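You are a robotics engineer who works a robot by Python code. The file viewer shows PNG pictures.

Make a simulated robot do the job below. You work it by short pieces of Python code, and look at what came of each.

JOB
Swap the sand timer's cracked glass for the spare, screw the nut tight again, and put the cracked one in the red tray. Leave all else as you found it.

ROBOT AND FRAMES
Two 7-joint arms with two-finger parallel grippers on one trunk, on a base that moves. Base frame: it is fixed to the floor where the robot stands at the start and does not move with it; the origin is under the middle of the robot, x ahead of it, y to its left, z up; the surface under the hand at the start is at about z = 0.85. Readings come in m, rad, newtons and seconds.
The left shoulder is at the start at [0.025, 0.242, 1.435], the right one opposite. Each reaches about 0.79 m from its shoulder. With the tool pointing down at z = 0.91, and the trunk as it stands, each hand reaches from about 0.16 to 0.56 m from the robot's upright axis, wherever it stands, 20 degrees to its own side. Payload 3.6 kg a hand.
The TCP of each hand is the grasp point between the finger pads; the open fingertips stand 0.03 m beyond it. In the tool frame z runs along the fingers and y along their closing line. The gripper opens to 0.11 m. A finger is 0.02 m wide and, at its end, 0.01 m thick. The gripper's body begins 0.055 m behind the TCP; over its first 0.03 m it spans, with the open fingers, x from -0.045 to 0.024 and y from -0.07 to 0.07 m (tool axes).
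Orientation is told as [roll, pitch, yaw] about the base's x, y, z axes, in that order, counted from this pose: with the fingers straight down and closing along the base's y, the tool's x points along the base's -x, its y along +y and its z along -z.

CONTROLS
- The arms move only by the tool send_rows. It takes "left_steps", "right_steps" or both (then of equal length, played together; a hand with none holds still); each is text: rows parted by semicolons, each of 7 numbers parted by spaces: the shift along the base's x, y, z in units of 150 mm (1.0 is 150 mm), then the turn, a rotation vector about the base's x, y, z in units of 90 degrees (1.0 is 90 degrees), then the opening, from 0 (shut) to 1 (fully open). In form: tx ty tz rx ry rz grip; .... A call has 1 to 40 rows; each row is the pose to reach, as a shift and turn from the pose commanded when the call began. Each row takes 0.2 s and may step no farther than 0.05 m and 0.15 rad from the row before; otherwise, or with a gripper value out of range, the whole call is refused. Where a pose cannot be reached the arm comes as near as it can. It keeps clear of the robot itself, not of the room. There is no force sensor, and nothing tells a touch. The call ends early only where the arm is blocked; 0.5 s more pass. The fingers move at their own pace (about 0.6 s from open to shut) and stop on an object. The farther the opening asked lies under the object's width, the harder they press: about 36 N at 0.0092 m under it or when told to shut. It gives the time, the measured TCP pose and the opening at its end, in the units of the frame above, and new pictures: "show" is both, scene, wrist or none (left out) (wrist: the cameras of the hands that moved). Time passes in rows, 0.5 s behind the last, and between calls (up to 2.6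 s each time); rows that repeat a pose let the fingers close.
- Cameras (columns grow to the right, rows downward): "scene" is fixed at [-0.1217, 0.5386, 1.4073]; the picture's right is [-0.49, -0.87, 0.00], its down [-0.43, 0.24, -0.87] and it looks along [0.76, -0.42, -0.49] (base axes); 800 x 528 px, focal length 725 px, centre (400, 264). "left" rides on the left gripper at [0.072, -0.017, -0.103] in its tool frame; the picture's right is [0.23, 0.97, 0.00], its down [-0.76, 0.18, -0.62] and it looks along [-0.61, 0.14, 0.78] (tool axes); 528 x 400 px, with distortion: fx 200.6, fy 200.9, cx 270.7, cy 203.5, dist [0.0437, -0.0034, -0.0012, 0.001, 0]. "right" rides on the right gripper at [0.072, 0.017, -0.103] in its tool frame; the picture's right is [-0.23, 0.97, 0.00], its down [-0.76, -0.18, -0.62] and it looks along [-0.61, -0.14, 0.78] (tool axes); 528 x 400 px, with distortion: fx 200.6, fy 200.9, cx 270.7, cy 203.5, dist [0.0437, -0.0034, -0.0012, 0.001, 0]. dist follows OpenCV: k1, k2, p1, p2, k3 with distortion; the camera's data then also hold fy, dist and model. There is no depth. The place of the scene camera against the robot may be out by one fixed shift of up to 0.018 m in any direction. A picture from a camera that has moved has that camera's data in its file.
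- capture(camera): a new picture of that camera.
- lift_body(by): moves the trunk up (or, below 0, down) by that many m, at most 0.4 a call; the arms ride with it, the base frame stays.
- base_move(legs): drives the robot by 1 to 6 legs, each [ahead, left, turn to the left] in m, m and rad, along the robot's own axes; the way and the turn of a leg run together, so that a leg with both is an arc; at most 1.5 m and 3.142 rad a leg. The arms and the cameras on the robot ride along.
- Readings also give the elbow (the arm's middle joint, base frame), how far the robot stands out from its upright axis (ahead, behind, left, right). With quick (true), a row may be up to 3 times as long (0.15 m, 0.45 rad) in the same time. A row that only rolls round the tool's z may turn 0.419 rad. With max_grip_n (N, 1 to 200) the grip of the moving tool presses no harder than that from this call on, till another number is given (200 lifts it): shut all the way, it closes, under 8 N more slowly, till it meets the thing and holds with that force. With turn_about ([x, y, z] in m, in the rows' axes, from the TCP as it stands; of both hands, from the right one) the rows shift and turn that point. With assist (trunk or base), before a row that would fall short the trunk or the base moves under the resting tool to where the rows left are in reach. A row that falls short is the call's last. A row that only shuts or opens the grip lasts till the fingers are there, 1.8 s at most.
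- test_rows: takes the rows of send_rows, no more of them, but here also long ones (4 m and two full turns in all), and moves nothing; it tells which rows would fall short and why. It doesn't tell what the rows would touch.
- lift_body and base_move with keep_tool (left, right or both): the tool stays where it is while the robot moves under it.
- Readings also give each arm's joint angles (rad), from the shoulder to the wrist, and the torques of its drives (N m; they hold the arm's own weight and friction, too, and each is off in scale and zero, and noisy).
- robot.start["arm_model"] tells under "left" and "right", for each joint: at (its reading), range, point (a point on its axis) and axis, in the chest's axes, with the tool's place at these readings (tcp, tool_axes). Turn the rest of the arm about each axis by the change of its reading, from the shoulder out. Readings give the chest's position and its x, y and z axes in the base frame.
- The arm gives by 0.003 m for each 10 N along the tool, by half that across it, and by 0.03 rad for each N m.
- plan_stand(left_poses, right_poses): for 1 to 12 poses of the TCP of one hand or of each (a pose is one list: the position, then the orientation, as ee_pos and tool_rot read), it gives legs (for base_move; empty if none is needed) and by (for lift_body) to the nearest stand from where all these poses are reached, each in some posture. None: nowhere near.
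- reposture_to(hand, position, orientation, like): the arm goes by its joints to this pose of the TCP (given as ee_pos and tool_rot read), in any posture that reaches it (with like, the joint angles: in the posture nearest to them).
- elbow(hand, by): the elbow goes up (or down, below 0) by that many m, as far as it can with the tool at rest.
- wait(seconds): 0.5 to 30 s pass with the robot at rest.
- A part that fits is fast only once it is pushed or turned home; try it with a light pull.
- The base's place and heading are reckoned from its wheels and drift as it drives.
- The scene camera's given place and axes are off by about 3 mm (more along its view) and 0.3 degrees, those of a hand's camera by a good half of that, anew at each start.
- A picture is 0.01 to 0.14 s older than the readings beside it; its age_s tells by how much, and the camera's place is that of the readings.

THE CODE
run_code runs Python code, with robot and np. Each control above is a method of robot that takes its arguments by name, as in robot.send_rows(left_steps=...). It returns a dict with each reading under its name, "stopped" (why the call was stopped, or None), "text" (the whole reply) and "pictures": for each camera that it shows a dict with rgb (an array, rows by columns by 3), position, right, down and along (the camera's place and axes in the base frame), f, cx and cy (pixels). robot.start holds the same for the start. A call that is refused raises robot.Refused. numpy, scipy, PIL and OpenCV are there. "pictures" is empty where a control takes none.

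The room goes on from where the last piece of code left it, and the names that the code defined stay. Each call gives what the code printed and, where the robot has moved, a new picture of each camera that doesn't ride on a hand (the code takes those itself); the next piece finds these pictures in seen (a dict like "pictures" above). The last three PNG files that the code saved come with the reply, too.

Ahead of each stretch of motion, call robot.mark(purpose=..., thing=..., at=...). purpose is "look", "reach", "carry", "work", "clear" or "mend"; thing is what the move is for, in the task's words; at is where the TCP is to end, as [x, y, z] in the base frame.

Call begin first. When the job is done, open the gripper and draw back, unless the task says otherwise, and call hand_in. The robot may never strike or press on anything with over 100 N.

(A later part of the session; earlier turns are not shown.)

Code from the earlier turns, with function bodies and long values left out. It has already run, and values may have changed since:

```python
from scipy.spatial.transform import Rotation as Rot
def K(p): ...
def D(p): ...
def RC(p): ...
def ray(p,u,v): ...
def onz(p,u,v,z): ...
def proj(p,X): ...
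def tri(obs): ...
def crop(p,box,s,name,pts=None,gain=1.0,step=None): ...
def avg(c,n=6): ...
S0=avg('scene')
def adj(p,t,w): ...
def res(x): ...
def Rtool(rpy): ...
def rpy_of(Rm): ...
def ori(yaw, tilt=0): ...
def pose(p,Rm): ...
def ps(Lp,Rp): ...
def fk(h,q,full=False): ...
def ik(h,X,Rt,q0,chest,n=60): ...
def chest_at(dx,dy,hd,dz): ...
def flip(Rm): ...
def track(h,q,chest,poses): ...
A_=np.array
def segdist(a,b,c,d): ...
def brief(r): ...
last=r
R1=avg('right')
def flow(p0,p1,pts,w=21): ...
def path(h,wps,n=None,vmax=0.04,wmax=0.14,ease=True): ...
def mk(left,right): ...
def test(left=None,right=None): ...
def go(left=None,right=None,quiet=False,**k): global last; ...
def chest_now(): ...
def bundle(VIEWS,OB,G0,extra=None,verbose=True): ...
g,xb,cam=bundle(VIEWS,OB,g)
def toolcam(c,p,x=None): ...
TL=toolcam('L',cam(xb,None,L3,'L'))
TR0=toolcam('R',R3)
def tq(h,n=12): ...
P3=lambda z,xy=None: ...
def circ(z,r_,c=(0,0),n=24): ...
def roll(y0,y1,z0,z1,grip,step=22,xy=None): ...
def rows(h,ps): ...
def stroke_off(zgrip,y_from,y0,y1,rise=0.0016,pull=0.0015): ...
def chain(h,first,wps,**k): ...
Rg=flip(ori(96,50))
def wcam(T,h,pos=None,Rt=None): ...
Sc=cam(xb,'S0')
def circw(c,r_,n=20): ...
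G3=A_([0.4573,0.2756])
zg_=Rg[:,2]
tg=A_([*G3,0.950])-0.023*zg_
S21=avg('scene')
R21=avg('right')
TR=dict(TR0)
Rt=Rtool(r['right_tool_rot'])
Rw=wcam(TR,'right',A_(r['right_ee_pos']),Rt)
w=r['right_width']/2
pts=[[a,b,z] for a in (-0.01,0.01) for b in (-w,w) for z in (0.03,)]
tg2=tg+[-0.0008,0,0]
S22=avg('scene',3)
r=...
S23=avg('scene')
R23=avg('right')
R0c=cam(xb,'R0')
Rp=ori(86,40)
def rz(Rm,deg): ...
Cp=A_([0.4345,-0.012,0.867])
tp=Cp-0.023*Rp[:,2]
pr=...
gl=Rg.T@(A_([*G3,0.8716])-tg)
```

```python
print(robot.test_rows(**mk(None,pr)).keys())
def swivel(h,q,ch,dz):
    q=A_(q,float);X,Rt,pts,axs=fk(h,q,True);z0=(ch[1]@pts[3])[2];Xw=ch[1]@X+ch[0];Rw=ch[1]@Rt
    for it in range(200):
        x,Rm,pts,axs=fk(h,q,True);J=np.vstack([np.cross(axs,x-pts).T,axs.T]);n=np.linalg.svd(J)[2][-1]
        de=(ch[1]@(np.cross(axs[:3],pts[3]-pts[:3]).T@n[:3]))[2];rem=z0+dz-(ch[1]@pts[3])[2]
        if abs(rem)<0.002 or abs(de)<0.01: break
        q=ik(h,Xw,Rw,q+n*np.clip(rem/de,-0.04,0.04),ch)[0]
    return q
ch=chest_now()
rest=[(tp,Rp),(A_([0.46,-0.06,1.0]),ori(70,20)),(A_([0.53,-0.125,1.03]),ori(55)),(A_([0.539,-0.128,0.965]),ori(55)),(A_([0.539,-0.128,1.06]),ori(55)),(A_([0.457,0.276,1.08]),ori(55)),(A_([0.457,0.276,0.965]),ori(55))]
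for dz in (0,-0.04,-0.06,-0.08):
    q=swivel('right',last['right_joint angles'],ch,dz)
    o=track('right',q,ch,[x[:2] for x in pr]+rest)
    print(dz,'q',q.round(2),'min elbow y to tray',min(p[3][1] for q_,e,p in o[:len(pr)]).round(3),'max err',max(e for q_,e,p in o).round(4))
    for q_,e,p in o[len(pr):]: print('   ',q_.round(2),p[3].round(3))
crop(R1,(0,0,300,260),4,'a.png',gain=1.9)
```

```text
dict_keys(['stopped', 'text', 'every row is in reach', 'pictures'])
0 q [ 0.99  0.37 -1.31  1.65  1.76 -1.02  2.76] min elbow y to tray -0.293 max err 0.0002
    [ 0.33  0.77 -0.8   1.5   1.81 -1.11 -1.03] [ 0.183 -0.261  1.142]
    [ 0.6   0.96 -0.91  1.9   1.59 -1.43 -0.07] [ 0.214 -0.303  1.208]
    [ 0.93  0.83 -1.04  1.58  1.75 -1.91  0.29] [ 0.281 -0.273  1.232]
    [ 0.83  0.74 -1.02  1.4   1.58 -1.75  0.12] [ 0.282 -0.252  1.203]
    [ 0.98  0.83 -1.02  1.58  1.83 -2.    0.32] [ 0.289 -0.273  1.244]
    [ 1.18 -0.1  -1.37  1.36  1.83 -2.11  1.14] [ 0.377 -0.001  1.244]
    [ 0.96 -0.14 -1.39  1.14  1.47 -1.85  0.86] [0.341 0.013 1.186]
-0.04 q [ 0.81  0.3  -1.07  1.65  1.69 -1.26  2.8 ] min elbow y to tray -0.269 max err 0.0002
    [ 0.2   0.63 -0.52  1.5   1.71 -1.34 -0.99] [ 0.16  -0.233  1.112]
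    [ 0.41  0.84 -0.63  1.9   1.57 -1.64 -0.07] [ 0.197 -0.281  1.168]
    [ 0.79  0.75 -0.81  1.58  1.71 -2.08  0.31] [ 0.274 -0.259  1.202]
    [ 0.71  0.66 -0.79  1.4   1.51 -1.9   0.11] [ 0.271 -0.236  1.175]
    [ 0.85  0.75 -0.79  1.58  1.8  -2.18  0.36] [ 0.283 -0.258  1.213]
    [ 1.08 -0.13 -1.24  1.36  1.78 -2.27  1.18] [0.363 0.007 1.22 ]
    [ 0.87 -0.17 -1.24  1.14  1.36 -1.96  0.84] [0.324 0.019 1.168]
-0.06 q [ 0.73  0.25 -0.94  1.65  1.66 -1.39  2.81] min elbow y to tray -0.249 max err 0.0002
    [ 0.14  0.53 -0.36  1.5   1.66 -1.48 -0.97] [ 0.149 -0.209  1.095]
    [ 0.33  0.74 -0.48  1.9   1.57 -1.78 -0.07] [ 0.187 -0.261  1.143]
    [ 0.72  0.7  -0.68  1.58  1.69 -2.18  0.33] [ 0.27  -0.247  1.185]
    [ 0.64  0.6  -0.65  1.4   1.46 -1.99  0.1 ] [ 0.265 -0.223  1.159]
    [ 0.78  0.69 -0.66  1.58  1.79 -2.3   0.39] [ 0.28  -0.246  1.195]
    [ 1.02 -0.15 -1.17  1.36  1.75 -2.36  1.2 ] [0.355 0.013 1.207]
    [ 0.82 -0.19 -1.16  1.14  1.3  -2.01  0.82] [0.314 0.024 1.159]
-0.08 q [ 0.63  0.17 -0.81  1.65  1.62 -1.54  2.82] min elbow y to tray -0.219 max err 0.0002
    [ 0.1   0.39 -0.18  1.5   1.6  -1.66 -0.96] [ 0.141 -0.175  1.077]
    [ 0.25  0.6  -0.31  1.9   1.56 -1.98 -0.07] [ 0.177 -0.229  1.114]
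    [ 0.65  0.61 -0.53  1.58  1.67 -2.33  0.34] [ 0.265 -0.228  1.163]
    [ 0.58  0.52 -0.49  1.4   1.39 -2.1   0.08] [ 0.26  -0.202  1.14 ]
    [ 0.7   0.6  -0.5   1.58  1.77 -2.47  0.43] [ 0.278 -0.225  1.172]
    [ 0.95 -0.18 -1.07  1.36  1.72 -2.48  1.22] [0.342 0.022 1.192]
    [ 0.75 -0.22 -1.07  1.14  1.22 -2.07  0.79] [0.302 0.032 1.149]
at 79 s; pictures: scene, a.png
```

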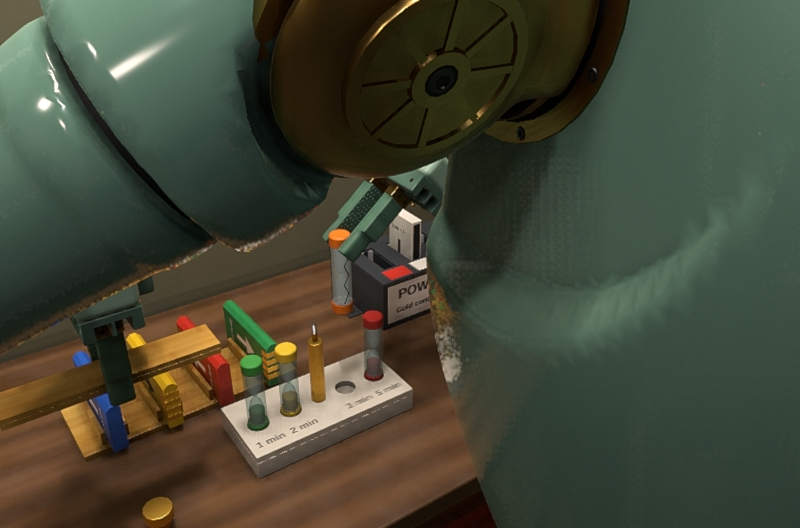

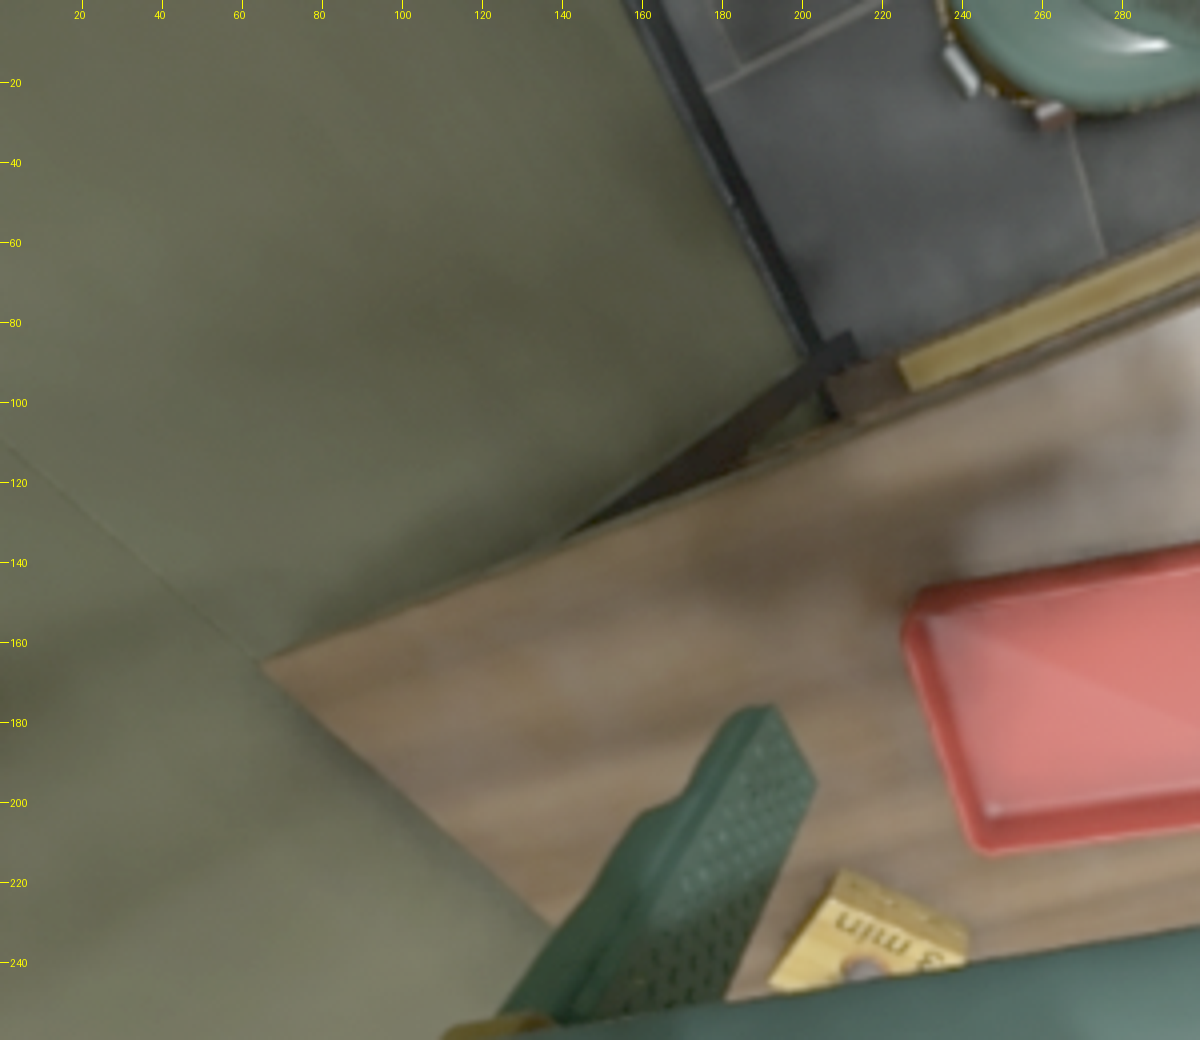

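```python
robot.mark(purpose='carry',thing='cracked glass',at=tp.tolist())
r=robot.elbow(hand='right',by=-0.085);last=r;brief(r);print(r['right_elbow'],r['stands out'])
pr=path('right',[([0.455,0.16,1.075],rz(Rg,-45),0),([0.445,0.05,1.025],rz(flip(ori(92,46)),-105),0),([0.437,-0.015,0.955],rz(flip(ori(88,42)),-160),0),(tp+[0,0,0.03],Rp,0)])
test(right=pr)
o=track('right',last['right_joint angles'],chest_now(),[x[:2] for x in pr]);print([p[3].round(3).tolist() for q_,e,p in o[::3]])
if r['right_elbow'][2]<1.125:
    r=go(right=pr[:9]);print(r['right_elbow'],r['stands out'],'predicted',o[8][2][3])
```

```text
stopped: None t 80.2
left [0.4252 0.5102 1.0244] rot [  0.1   0.1 -83.7] w 0.0357 q [ 0.43  0.99 -0.62  2.    1.71 -2.04 -0.08] tq [ 8.47  6.4   7.15  2.06 -0.04  0.18  0.1 ]
right [0.4583 0.2572 1.0735] rot [  0.1  50.1 -84. ] w 0.0209 q [ 0.62  0.16 -0.78  1.65  1.62 -1.56  2.82] tq [13.16 -3.19  3.38  6.1   0.47  0.69 -0.01]
[0.2807, -0.0887, 1.1129] [0.468, 0.304, 0.572, 0.339]
0 22 every row is in reach
[[0.279, -0.096, 1.116], [0.264, -0.137, 1.115], [0.246, -0.17, 1.116], [0.218, -0.193, 1.112], [0.188, -0.204, 1.105], [0.168, -0.206, 1.099], [0.148, -0.196, 1.089], [0.138, -0.182, 1.081]]
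right pos [0.4509 0.104  1.0594] err mm [ 0.  -1.6 -0.5] rot err deg [0.4  0.09 0.2 ] w 0.0209 
   q [ 0.44  0.47 -0.53  1.84  1.86 -1.73  1.46] tq [11.27  0.91  3.71  5.24  0.64  0.5   0.03]
[0.2268, -0.1848, 1.1101] [0.46, 0.304, 0.572, 0.443] predicted [ 0.2283 -0.187   1.1138]
at 82 s; pictures: scene
```

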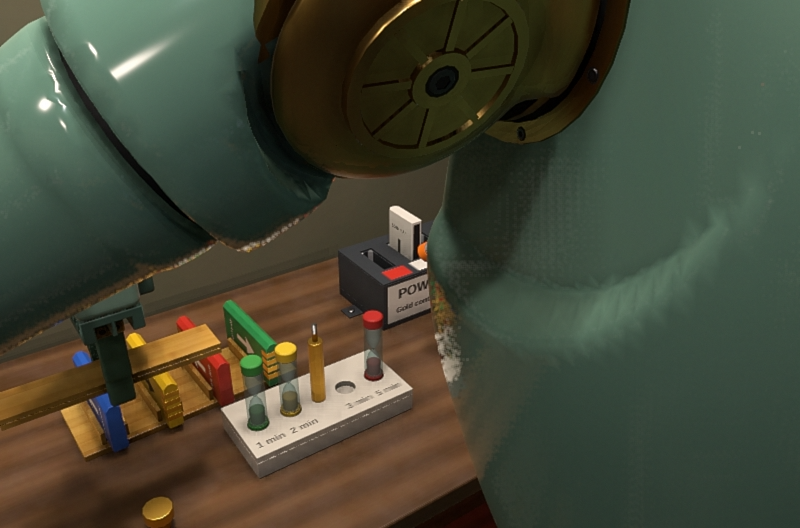

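```python
R24=avg('right');rd24=dict(last)
r=go(right=pr[9:]);print(r['right_elbow'],r['stands out'])
R25=avg('right');rd25=dict(r)
def rcam(rd,h='right'): return wcam(TR if h=='right' else TL,h,A_(rd[h+'_ee_pos']),Rtool(rd[h+'_tool_rot']))
tray=[[0.3758,-0.0484,0.872],[0.3863,0.0996,0.872],[0.4959,0.093,0.872],[0.4869,-0.0567,0.872]]
crop(R24,(0,0,528,280),3,'a.png',pts=proj(rcam(rd24),tray),gain=1.2)
gt=Rg.T@(A_([*G3,0.9606])-tg);gt[1]=0;gl[1]=0
crop(R25,(130,40,410,250),5,'b.png',pts=list(proj(rcam(rd25),tray))+list(proj(TR,[gt,gl])),gain=1.2)
```

```text
right pos [ 0.4334 -0.0274  0.9131] err mm [-0.1 -0.7 -1.5] rot err deg [0.01 0.22 0.07] w 0.0209 
   q [ 0.1   0.42 -0.16  1.6   1.64 -1.74 -0.85] tq [7.91 3.81 2.86 6.35 0.49 0.42 0.02]
[0.1385, -0.1829, 1.0824] [0.429, 0.304, 0.572, 0.429]
at 86 s; pictures: scene, a.png, b.png
```

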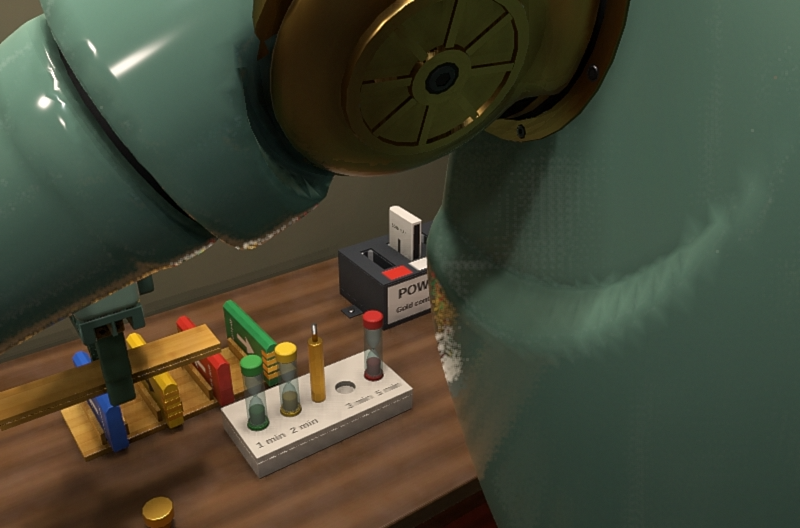

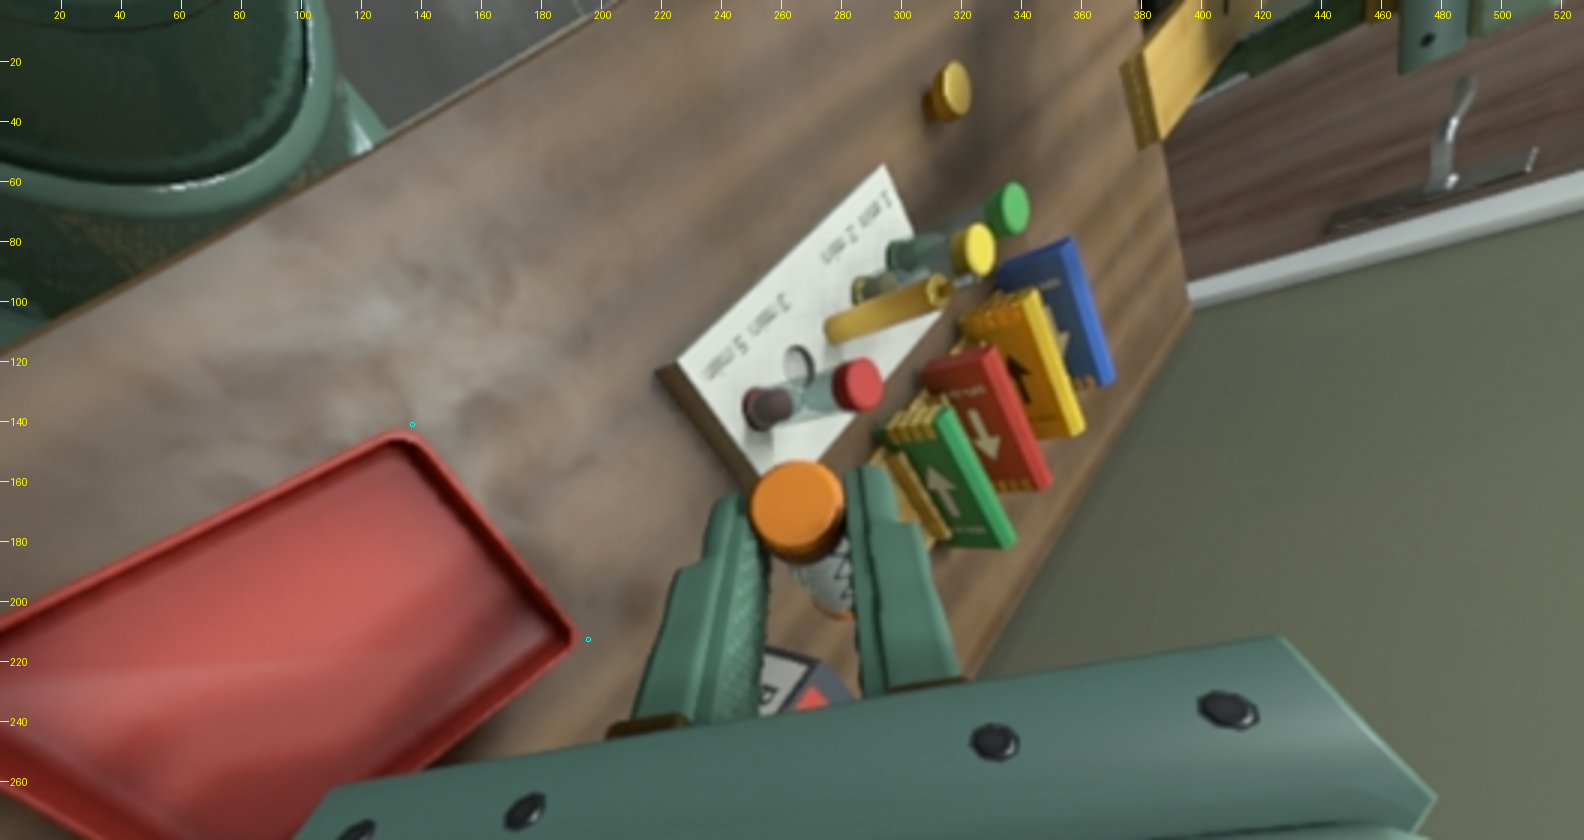

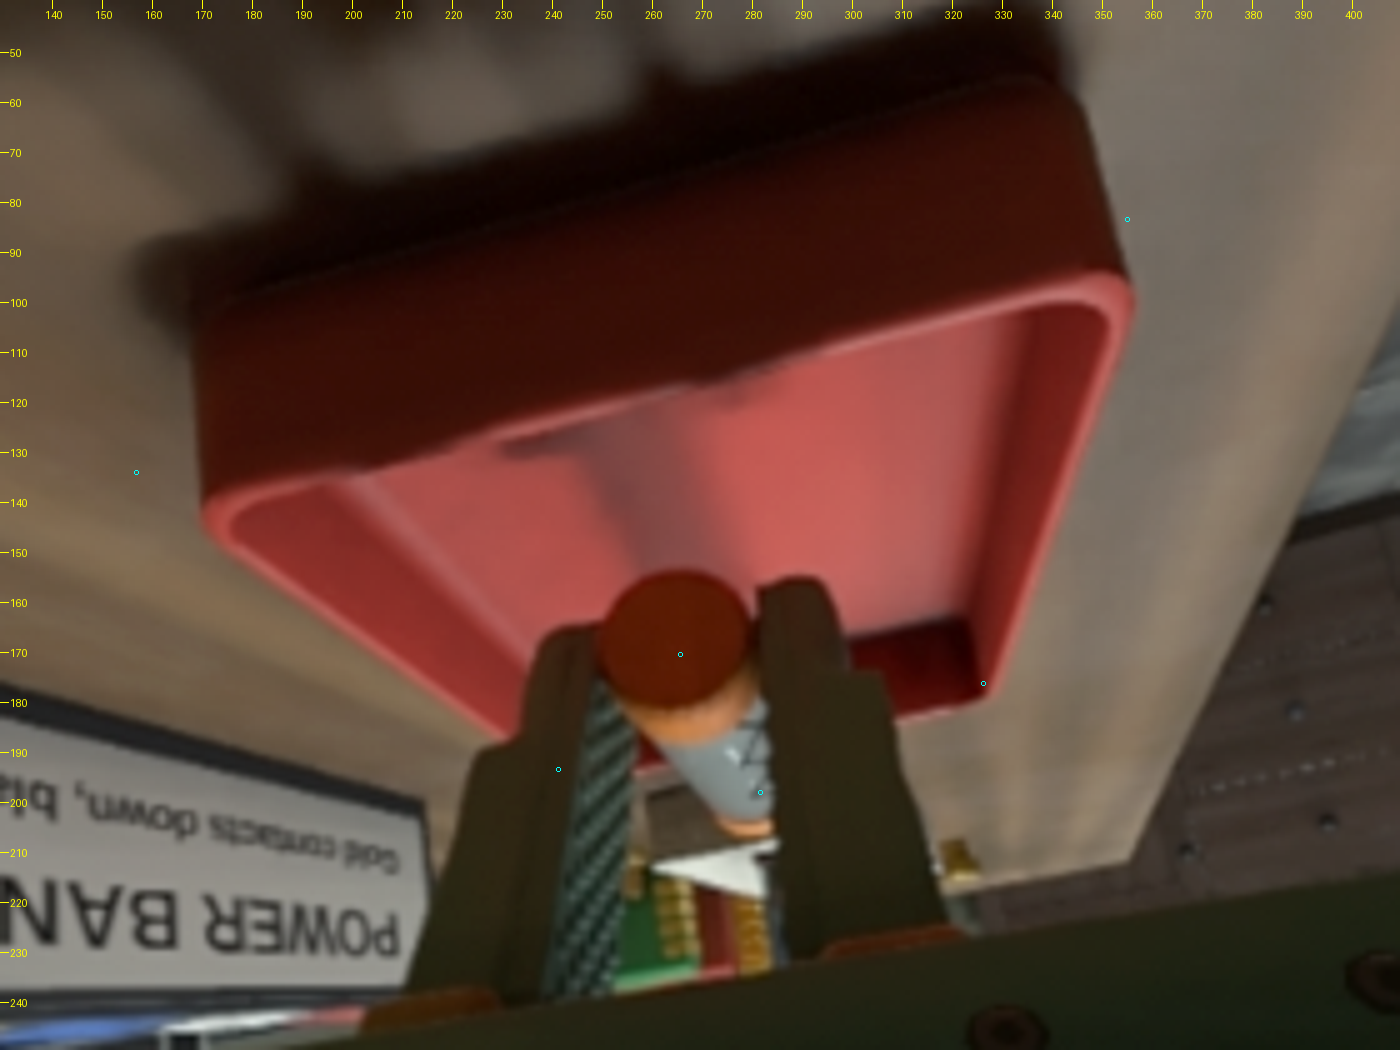

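```python
print('rim',tri([(R0c,223,153),(rcam(rd25),357,92)]),tri([(R0c,243,214),(rcam(rd25),166,141)]))
print('floor',tri([(rcam(rd24),177,210),(R0c,326,193)]),onz(rcam(rd25),324,163,0.854))
tp2=tp+[0,0,0.0018]
r=go(right=[(tp2+[0,0,d],Rp,0) for d in (0.018,0.008,0.003,0,0)]+[(tp2,Rp,0.17),(tp2,Rp,0.34)])
R26=avg('right');rd26=dict(r)
crop(R26,(130,60,410,250),5,'b.png',gain=1.4)
```

```text
rim (array([ 0.3749, -0.0469,  0.8757]), [0.0005, 0.0005]) (array([ 0.4828, -0.0548,  0.8767]), [0.0002, 0.0002])
floor (array([0.4759, 0.0805, 0.8715]), [0.0028, 0.0028]) [0.3853 0.1013 0.854 ]
right pos [ 0.4333 -0.0272  0.887 ] err mm [-0.2 -0.5  0.6] rot err deg [-0.25 -0.12  0.18] w 0.0366 
   q [ 0.1   0.37 -0.14  1.5   1.58 -1.7  -0.95] tq [ 7.75  4.16  2.34  6.25  0.58  0.25 -0.01]
at 87 s; pictures: scene, b.png
```

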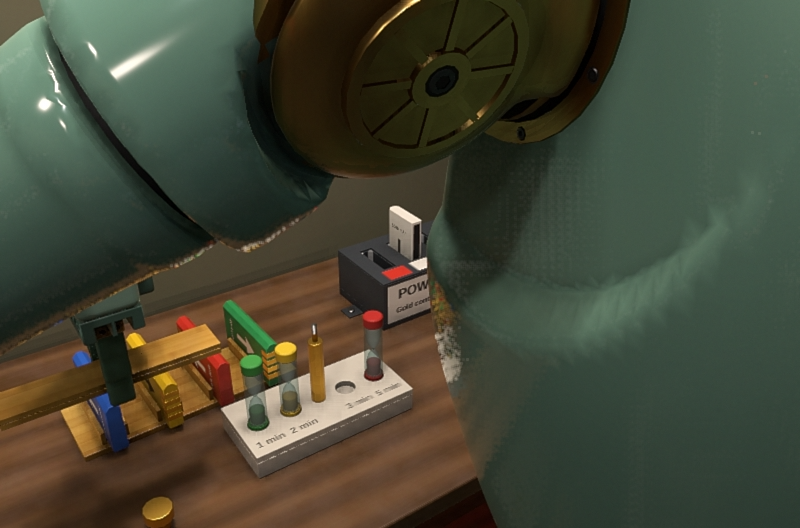

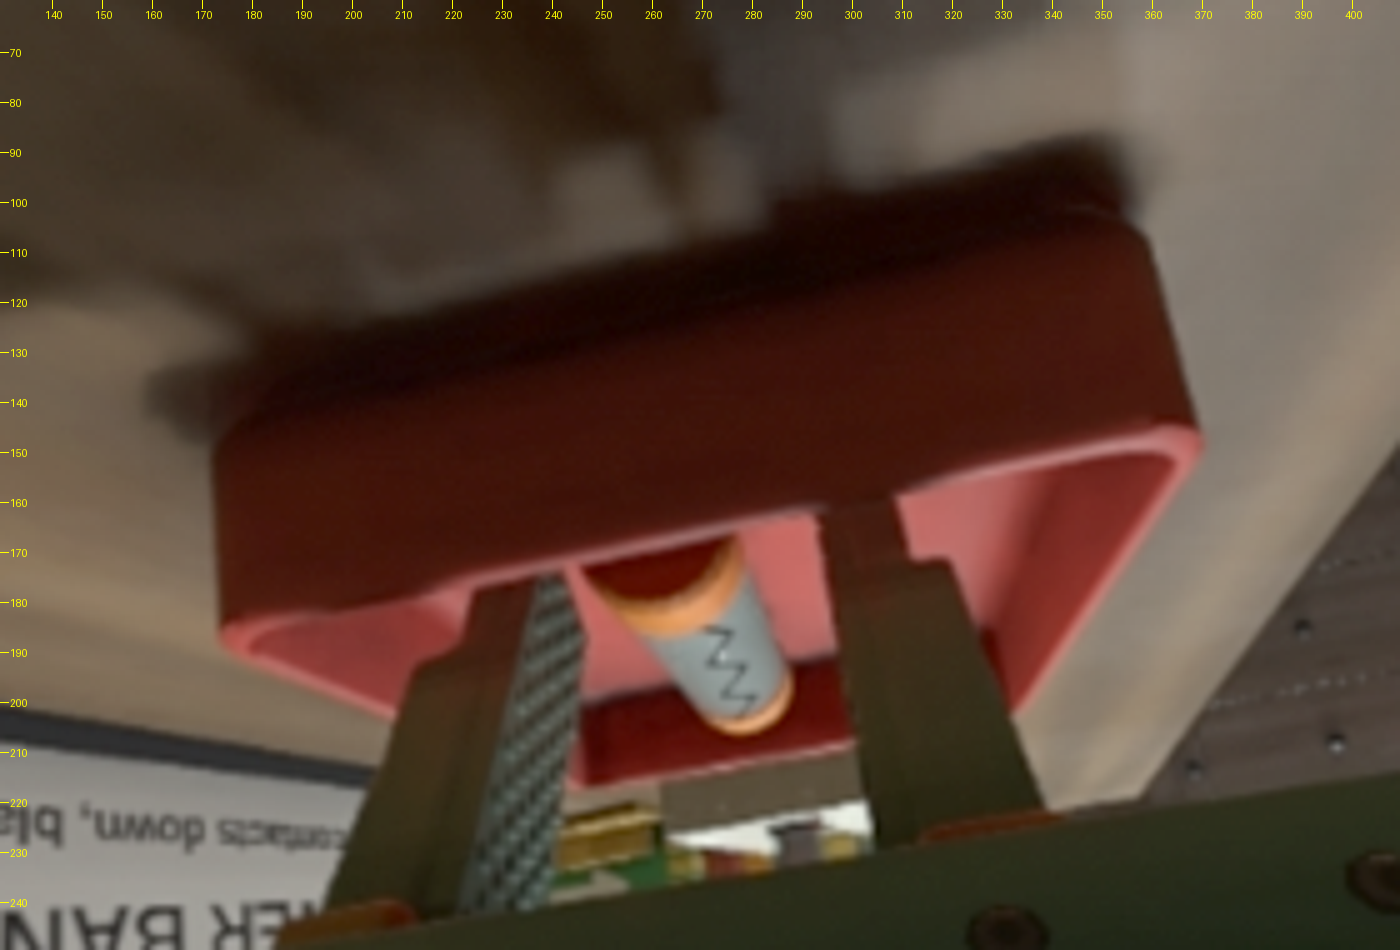

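```python
SP=A_([0.539,-0.1285]);ys=58
print([(z,proj(Sc,[*SP,z])[0].round(1).tolist()) for z in (0.877,0.94,0.95,0.955,0.96)])
robot.mark(purpose='reach',thing='spare glass',at=[*SP.tolist(),0.96])
pr=chain('right',[(tp2+[0,0,0.012],Rp,0.34)],[(tp2+[0.003,-0.005,0.06],ori(84,36),0.36),([0.48,-0.075,1.005],ori(70,17),0.42),([*SP,1.01],ori(ys),0.46)])
test(right=pr)
o=track('right',last['right_joint angles'],chest_now(),[x[:2] for x in pr]);print([p[3].round(3).tolist() for q_,e,p in o])
if min(p[3][1] for q_,e,p in o)>-0.235:
    r=go(right=pr);print(r['right_elbow'],r['stands out'])
    R27=avg('right');rd27=dict(r)
    crop(R27,(200,80,340,230),8,'a.png',pts=proj(rcam(rd27),circw([*SP,0.953],0.011)+circw([*SP,0.877],0.011)),gain=1.3)
    crop(R27,(0,0,528,280),3,'b.png',gain=1.2)
```

```text
[(0.877, [574.2, 269.7]), (0.94, [579.7, 230.7]), (0.95, [580.6, 224.3]), (0.955, [581.0, 221.0]), (0.96, [581.5, 217.8])]
0 9 every row is in reach
[[0.138, -0.172, 1.075], [0.137, -0.183, 1.079], [0.143, -0.199, 1.088], [0.161, -0.214, 1.1], [0.184, -0.224, 1.113], [0.207, -0.226, 1.125], [0.233, -0.224, 1.137], [0.255, -0.217, 1.148], [0.266, -0.213, 1.153]]
right pos [ 0.5392 -0.1288  1.0111] err mm [ 0.2 -0.3  1.1] rot err deg [-0.15  0.3   0.04] w 0.051 
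   q [ 0.64  0.56 -0.5   1.49  1.57 -2.27  0.19] tq [14.15  3.79  4.15  4.63  0.03 -0.04 -0.04]
[0.2675, -0.2162, 1.1542] [0.54, 0.304, 0.572, 0.473]
at 90 s; pictures: scene, a.png, b.png
```

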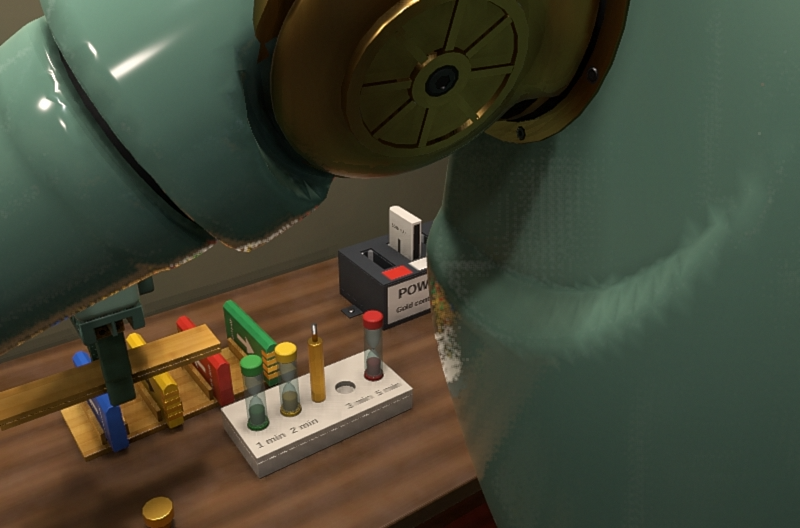

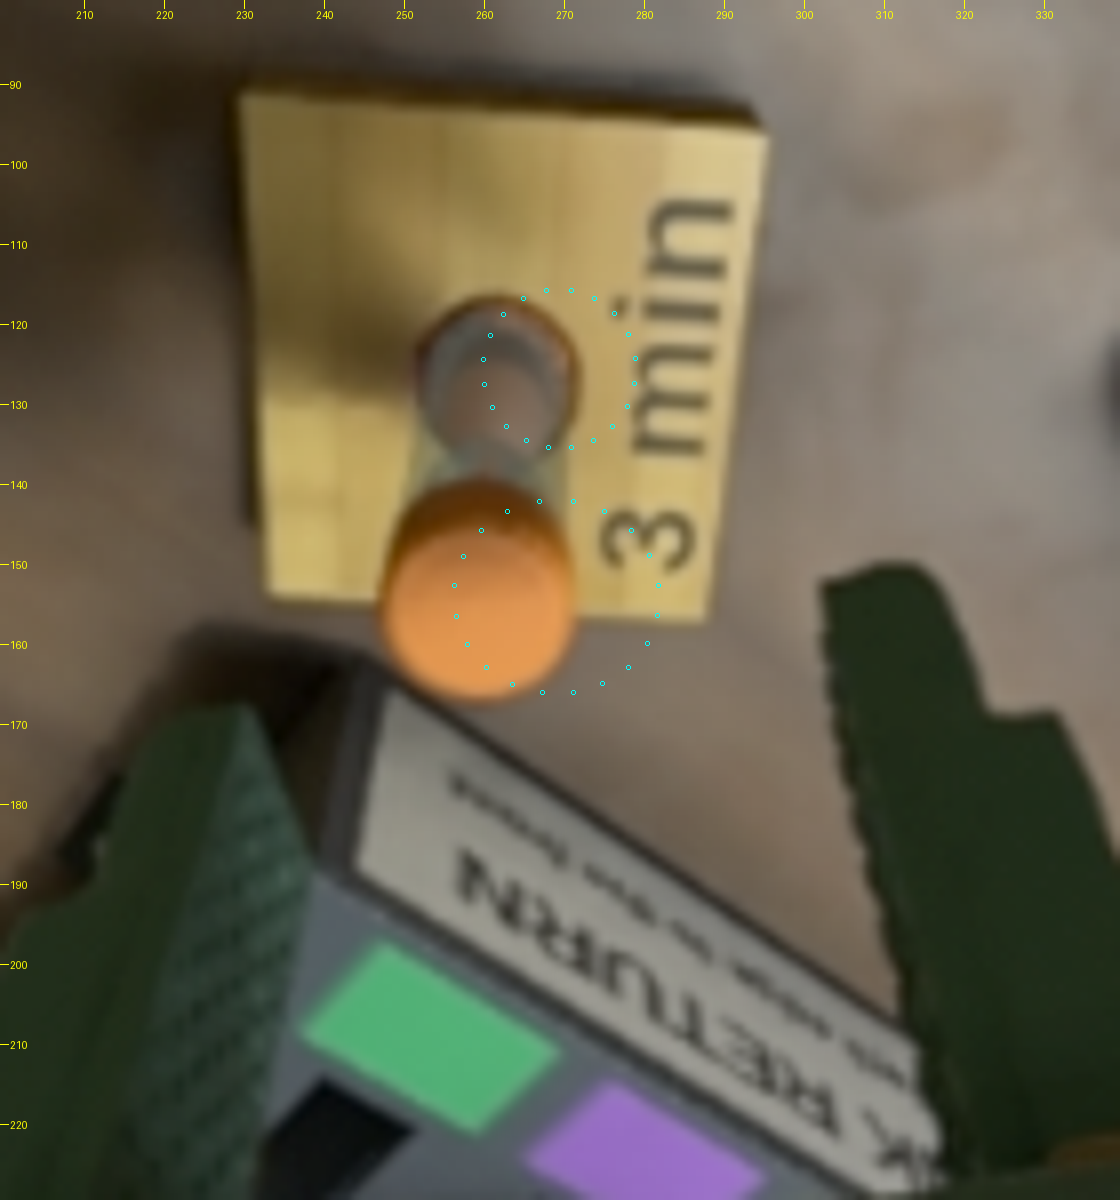

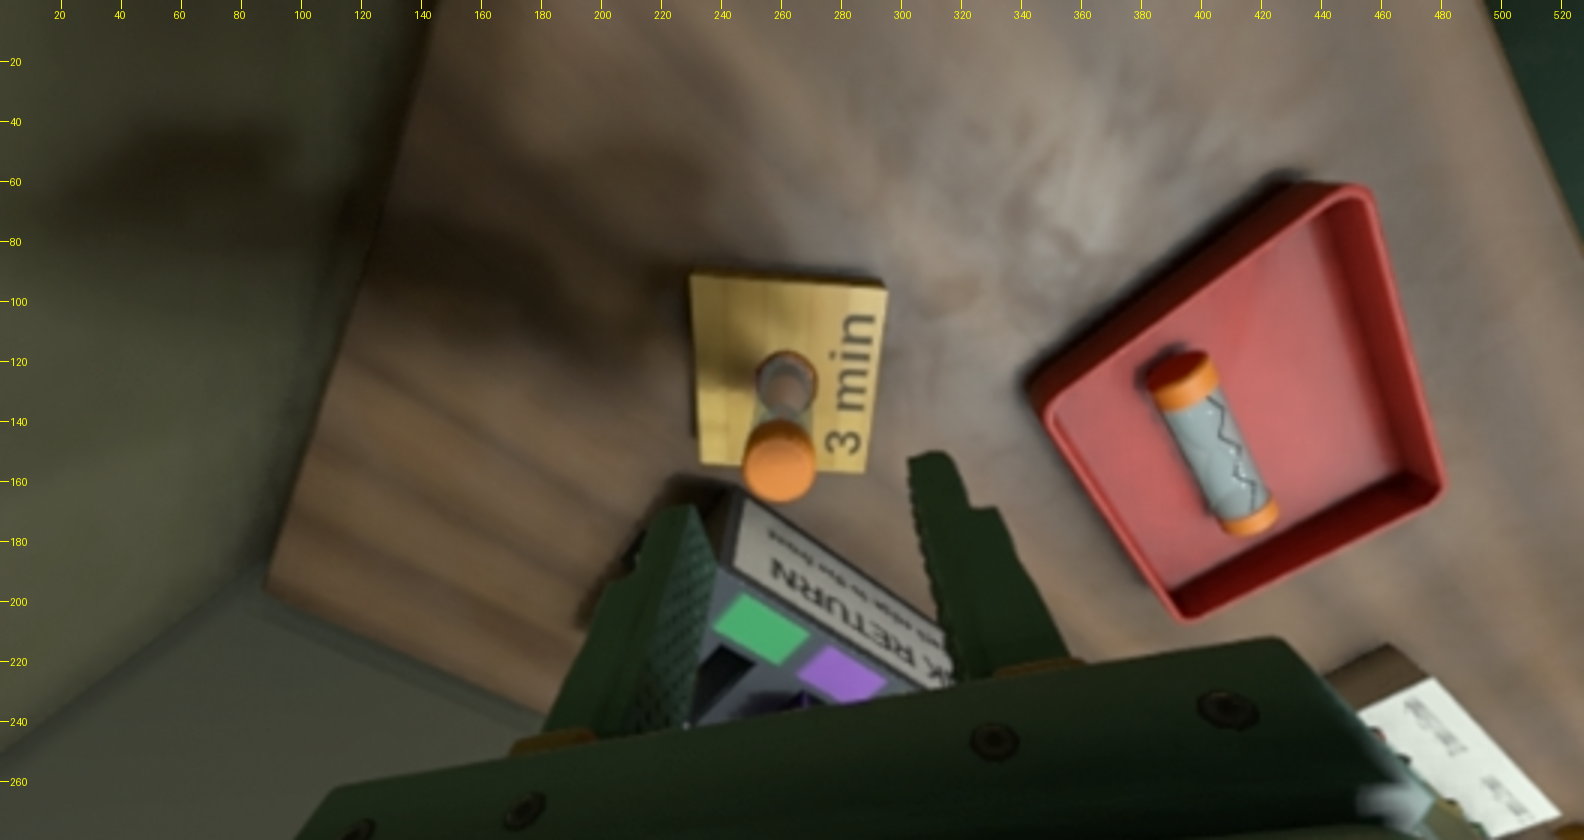

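```python
c27=rcam(rd27)
print('block corners',tri([(c27,295.7,96),(Sc,595,285),(R0c,206,224)]),tri([(c27,229,91),(Sc,600.5,263.5),(R0c,190.5,245.5)]))
print('foot',onz(c27,261.7,126.5,0.8765))
for z in (0.946,0.95,0.954,0.958): print(z,onz(c27,259.5,155.8,z),proj(Sc,onz(c27,259.5,155.8,z)))
ft=onz(c27,261.7,126.5,0.8765)
cp=circw([*ft[:2],0.951],0.011)+circw([*ft[:2],0.941],0.011)+circw(ft,0.011)
crop(R27,(235,105,290,180),14,'a.png',pts=proj(c27,cp),gain=1.3,step=5)
crop(S0,(555,210,605,285),14,'b.png',pts=proj(Sc,cp),gain=1.3,step=5)
```

```text
block corners (array([ 0.4971, -0.1295,  0.8715]), [0.0014, 0.0017, 0.002]) (array([ 0.5443, -0.1834,  0.8696]), [0.0016, 0.0012, 0.0007])
foot [ 0.5458 -0.1343  0.8765]
0.946 [ 0.5482 -0.1316  0.946 ] [[577.4726 223.7926]]
0.95 [ 0.5467 -0.1328  0.95  ] [[579.1672 221.4695]]
0.954 [ 0.5452 -0.1339  0.954 ] [[580.8704 219.1346]]
0.958 [ 0.5437 -0.1351  0.958 ] [[582.5824 216.7876]]
at 90 s; pictures: a.png, b.png
```

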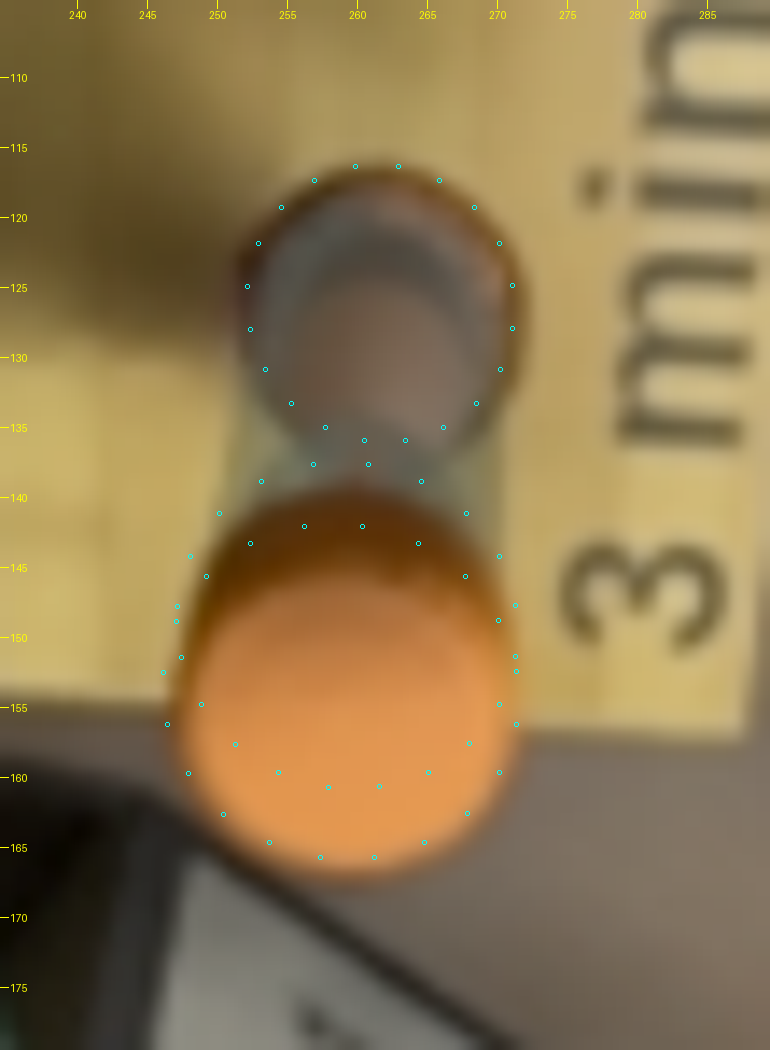

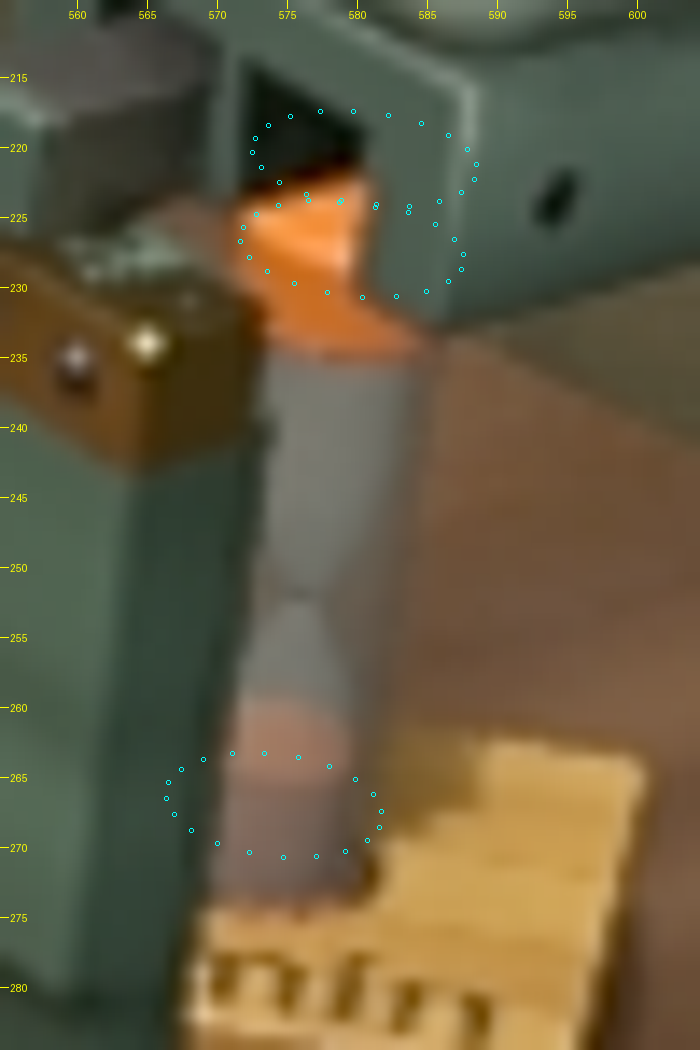

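```python
SP=A_([0.5473,-0.1326]);zs=0.956
pr=path('right',[([*(SP-[0.001,-0.0005]),0.99],ori(ys),0.43),([*SP,zs],ori(ys),0.38)],vmax=0.016)
r=go(right=pr)
R28=avg('right');rd28=dict(r);c28=rcam(rd28)
crop(R28,(225,110,310,215),11,'a.png',pts=proj(c28,circw([*SP,0.948],0.011)+circw([*SP,0.871],0.011)),gain=1.4,step=5)
crop(R28,(180,70,360,240),6,'b.png',gain=1.4)
```

```text
right pos [ 0.5488 -0.1334  0.9561] err mm [ 1.5 -0.8  0.1] rot err deg [-0.23  0.28  0.04] w 0.0419 
   q [ 0.61  0.49 -0.48  1.32  1.34 -2.06 -0.04] tq [14.38  4.02  3.69  4.82 -0.05  0.01 -0.06]
at 91 s; pictures: scene, a.png, b.png
```

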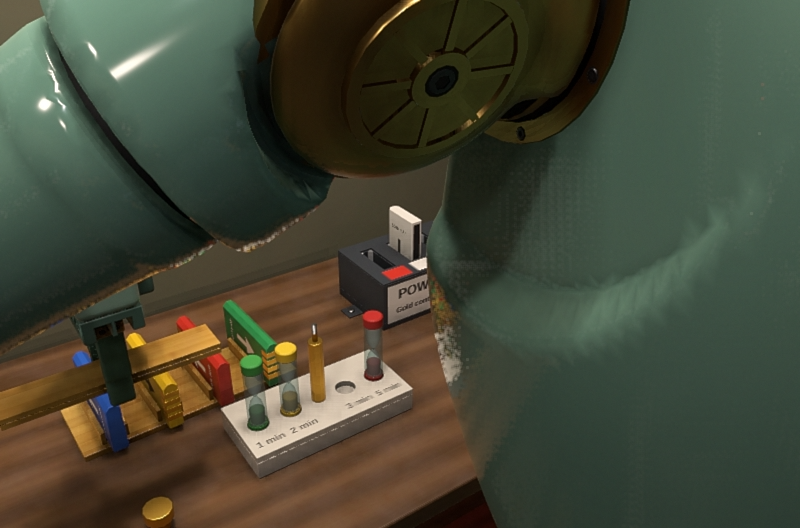

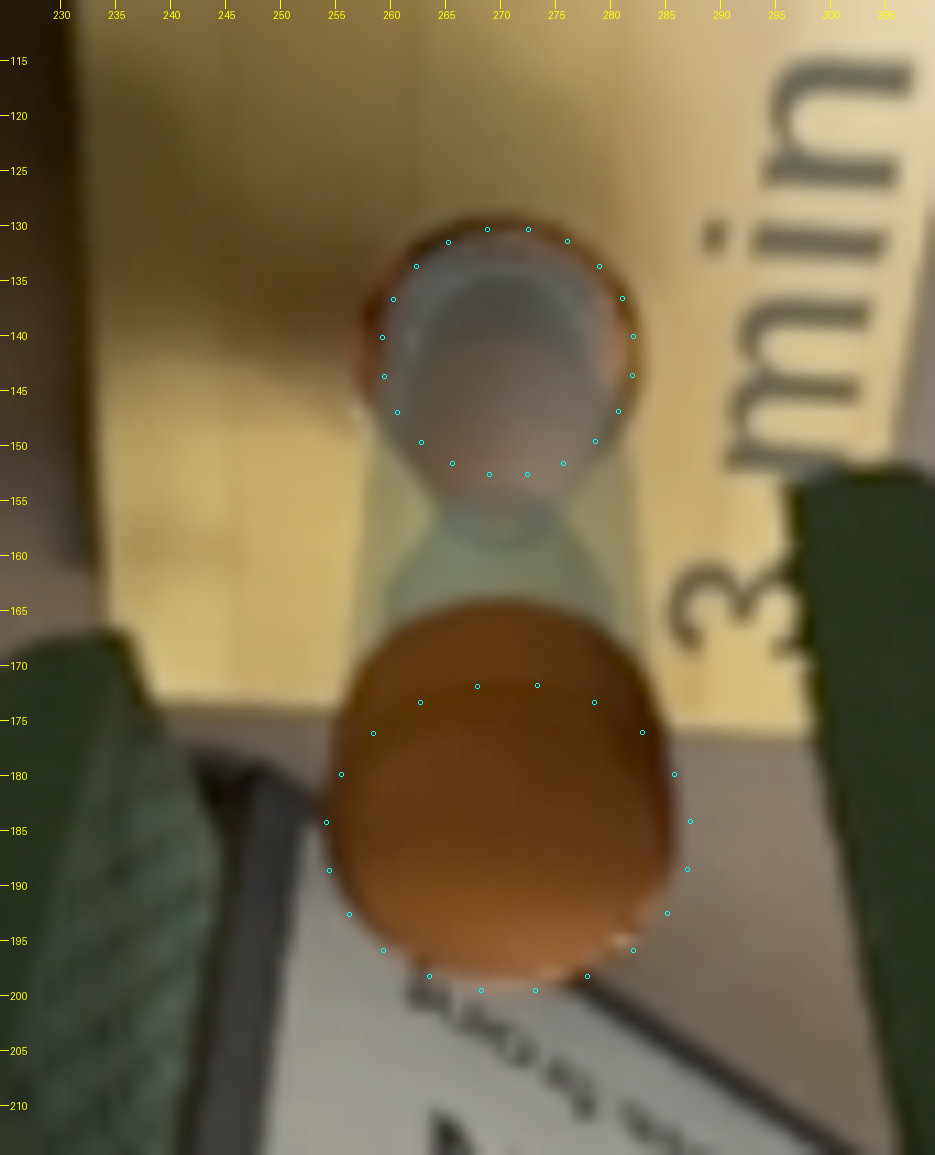

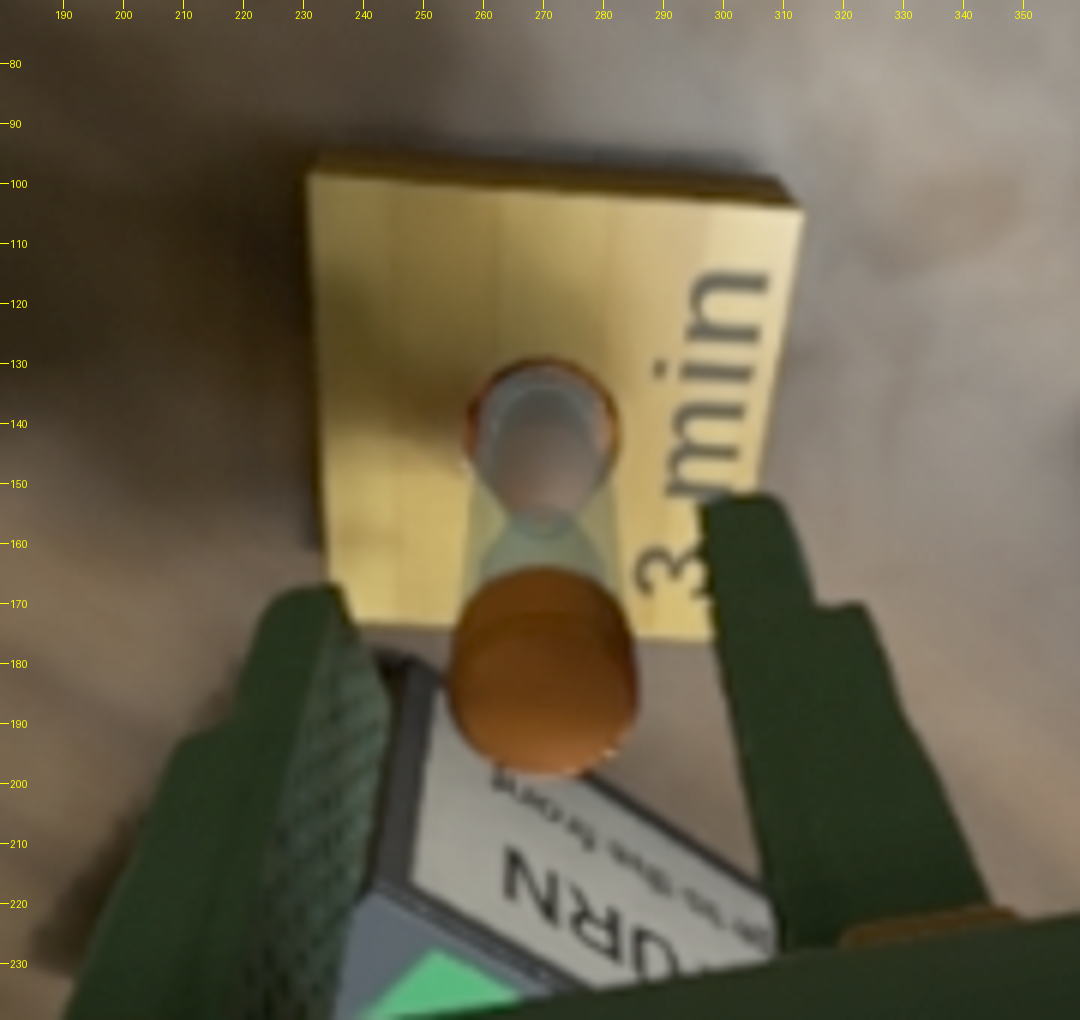

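```python
SP2=SP+[-0.001,0.0003]
P=lambda xy,z:A_([xy[0],xy[1],z])
r=go(right=[(P(SP2,zs),ori(ys),0.3),(P(SP2,zs),ori(ys),0.0)],max_grip_n=15)
R29=avg('right');rd29=dict(r)
if 0.017<r['right_width']<0.024:
    robot.mark(purpose='carry',thing='spare glass',at=[*G3.tolist(),0.969])
    r=go(right=[(P(SP2,zs+d),ori(ys),0.0) for d in (0.004,0.012,0.026,0.05)])
R30=avg('right');rd30=dict(r)
cp=circ(0.0085,0.011)+circ(0.0965,0.011)
crop(R29,(225,110,310,215),9,'a.png',pts=proj(TR,cp),gain=1.4,step=5)
crop(R30,(225,110,310,215),11,'b.png',pts=proj(TR,cp),gain=1.4,step=5)
pr=path('right',[([0.535,-0.09,1.05],ori(ys),0),([0.49,0.08,1.08],ori(ys),0),([0.462,0.245,1.082],ori(ys),0),(P(G3,1.07),ori(ys),0),(P(G3,1.04),ori(ys),0),(P(G3,0.995),ori(ys),0)],vmax=0.035)
test(right=pr)
o=track('right',last['right_joint angles'],chest_now(),[x[:2] for x in pr])
for (q,e,p),x in zip(o,pr): print(q.round(2),round(e,4),x[0].round(3),p[3].round(3))
```

```text
right pos [ 0.548  -0.1328  0.9563] err mm [ 1.7 -0.5  0.3] rot err deg [-0.25  0.36 -0.02] w 0.0207 
   q [ 0.6   0.49 -0.48  1.32  1.35 -2.06 -0.04] tq [13.85  3.58  3.72  4.52 -0.01 -0.05 -0.07]
right pos [ 0.5466 -0.1353  1.0058] err mm [ 0.3 -3.  -0.2] rot err deg [-0.25  0.36 -0.02] w 0.0207 
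   q [ 0.65  0.54 -0.48  1.44  1.52 -2.26  0.14] tq [14.56  3.44  4.16  4.69  0.02 -0.07 -0.07]
0 15 every row is in reach
[ 0.66  0.55 -0.5   1.5   1.61 -2.33  0.25] 0.0 [ 0.543 -0.119  1.024] [ 0.274 -0.21   1.157]
[ 0.71  0.56 -0.56  1.59  1.74 -2.44  0.44] 0.0 [ 0.536 -0.093  1.049] [ 0.282 -0.211  1.165]
[ 0.74  0.54 -0.63  1.65  1.81 -2.48  0.58] 0.0 [ 0.527 -0.062  1.059] [ 0.289 -0.206  1.169]
[ 0.78  0.52 -0.72  1.71  1.87 -2.51  0.72] 0.0 [ 0.517 -0.027  1.068] [ 0.299 -0.197  1.173]
[ 0.83  0.48 -0.81  1.74  1.92 -2.52  0.86] 0.0 [0.507 0.01  1.074] [ 0.311 -0.184  1.177]
[ 0.87  0.42 -0.89  1.75  1.94 -2.53  0.97] 0.0 [0.497 0.048 1.078] [ 0.323 -0.166  1.18 ]
[ 0.9   0.35 -0.95  1.74  1.94 -2.53  1.05] 0.0 [0.489 0.085 1.08 ] [ 0.334 -0.143  1.182]
[ 0.93  0.26 -1.    1.7   1.93 -2.52  1.12] 0.0 [0.482 0.122 1.081] [ 0.343 -0.116  1.183]
[ 0.95  0.17 -1.04  1.65  1.9  -2.52  1.16] 0.0 [0.475 0.16  1.081] [ 0.349 -0.086  1.185]
[ 0.96  0.06 -1.07  1.58  1.87 -2.51  1.19] 0.0 [0.47  0.197 1.082] [ 0.352 -0.054  1.187]
[ 0.97 -0.04 -1.09  1.49  1.82 -2.49  1.2 ] 0.0 [0.464 0.234 1.082] [ 0.351 -0.02   1.191]
[ 0.95 -0.17 -1.09  1.36  1.71 -2.44  1.15] 0.0 [0.458 0.273 1.074] [0.342 0.018 1.19 ]
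[ 0.88 -0.18 -1.08  1.3   1.55 -2.34  1.02] 0.0 [0.457 0.276 1.04 ] [0.328 0.023 1.174]
[ 0.84 -0.19 -1.09  1.25  1.42 -2.23  0.91] 0.0 [0.457 0.276 1.01 ] [0.319 0.024 1.164]
[ 0.82 -0.19 -1.1   1.22  1.37 -2.16  0.86] 0.0001 [0.457 0.276 0.995] [0.316 0.024 1.16 ]
at 94 s; pictures: scene, a.png, b.png
```

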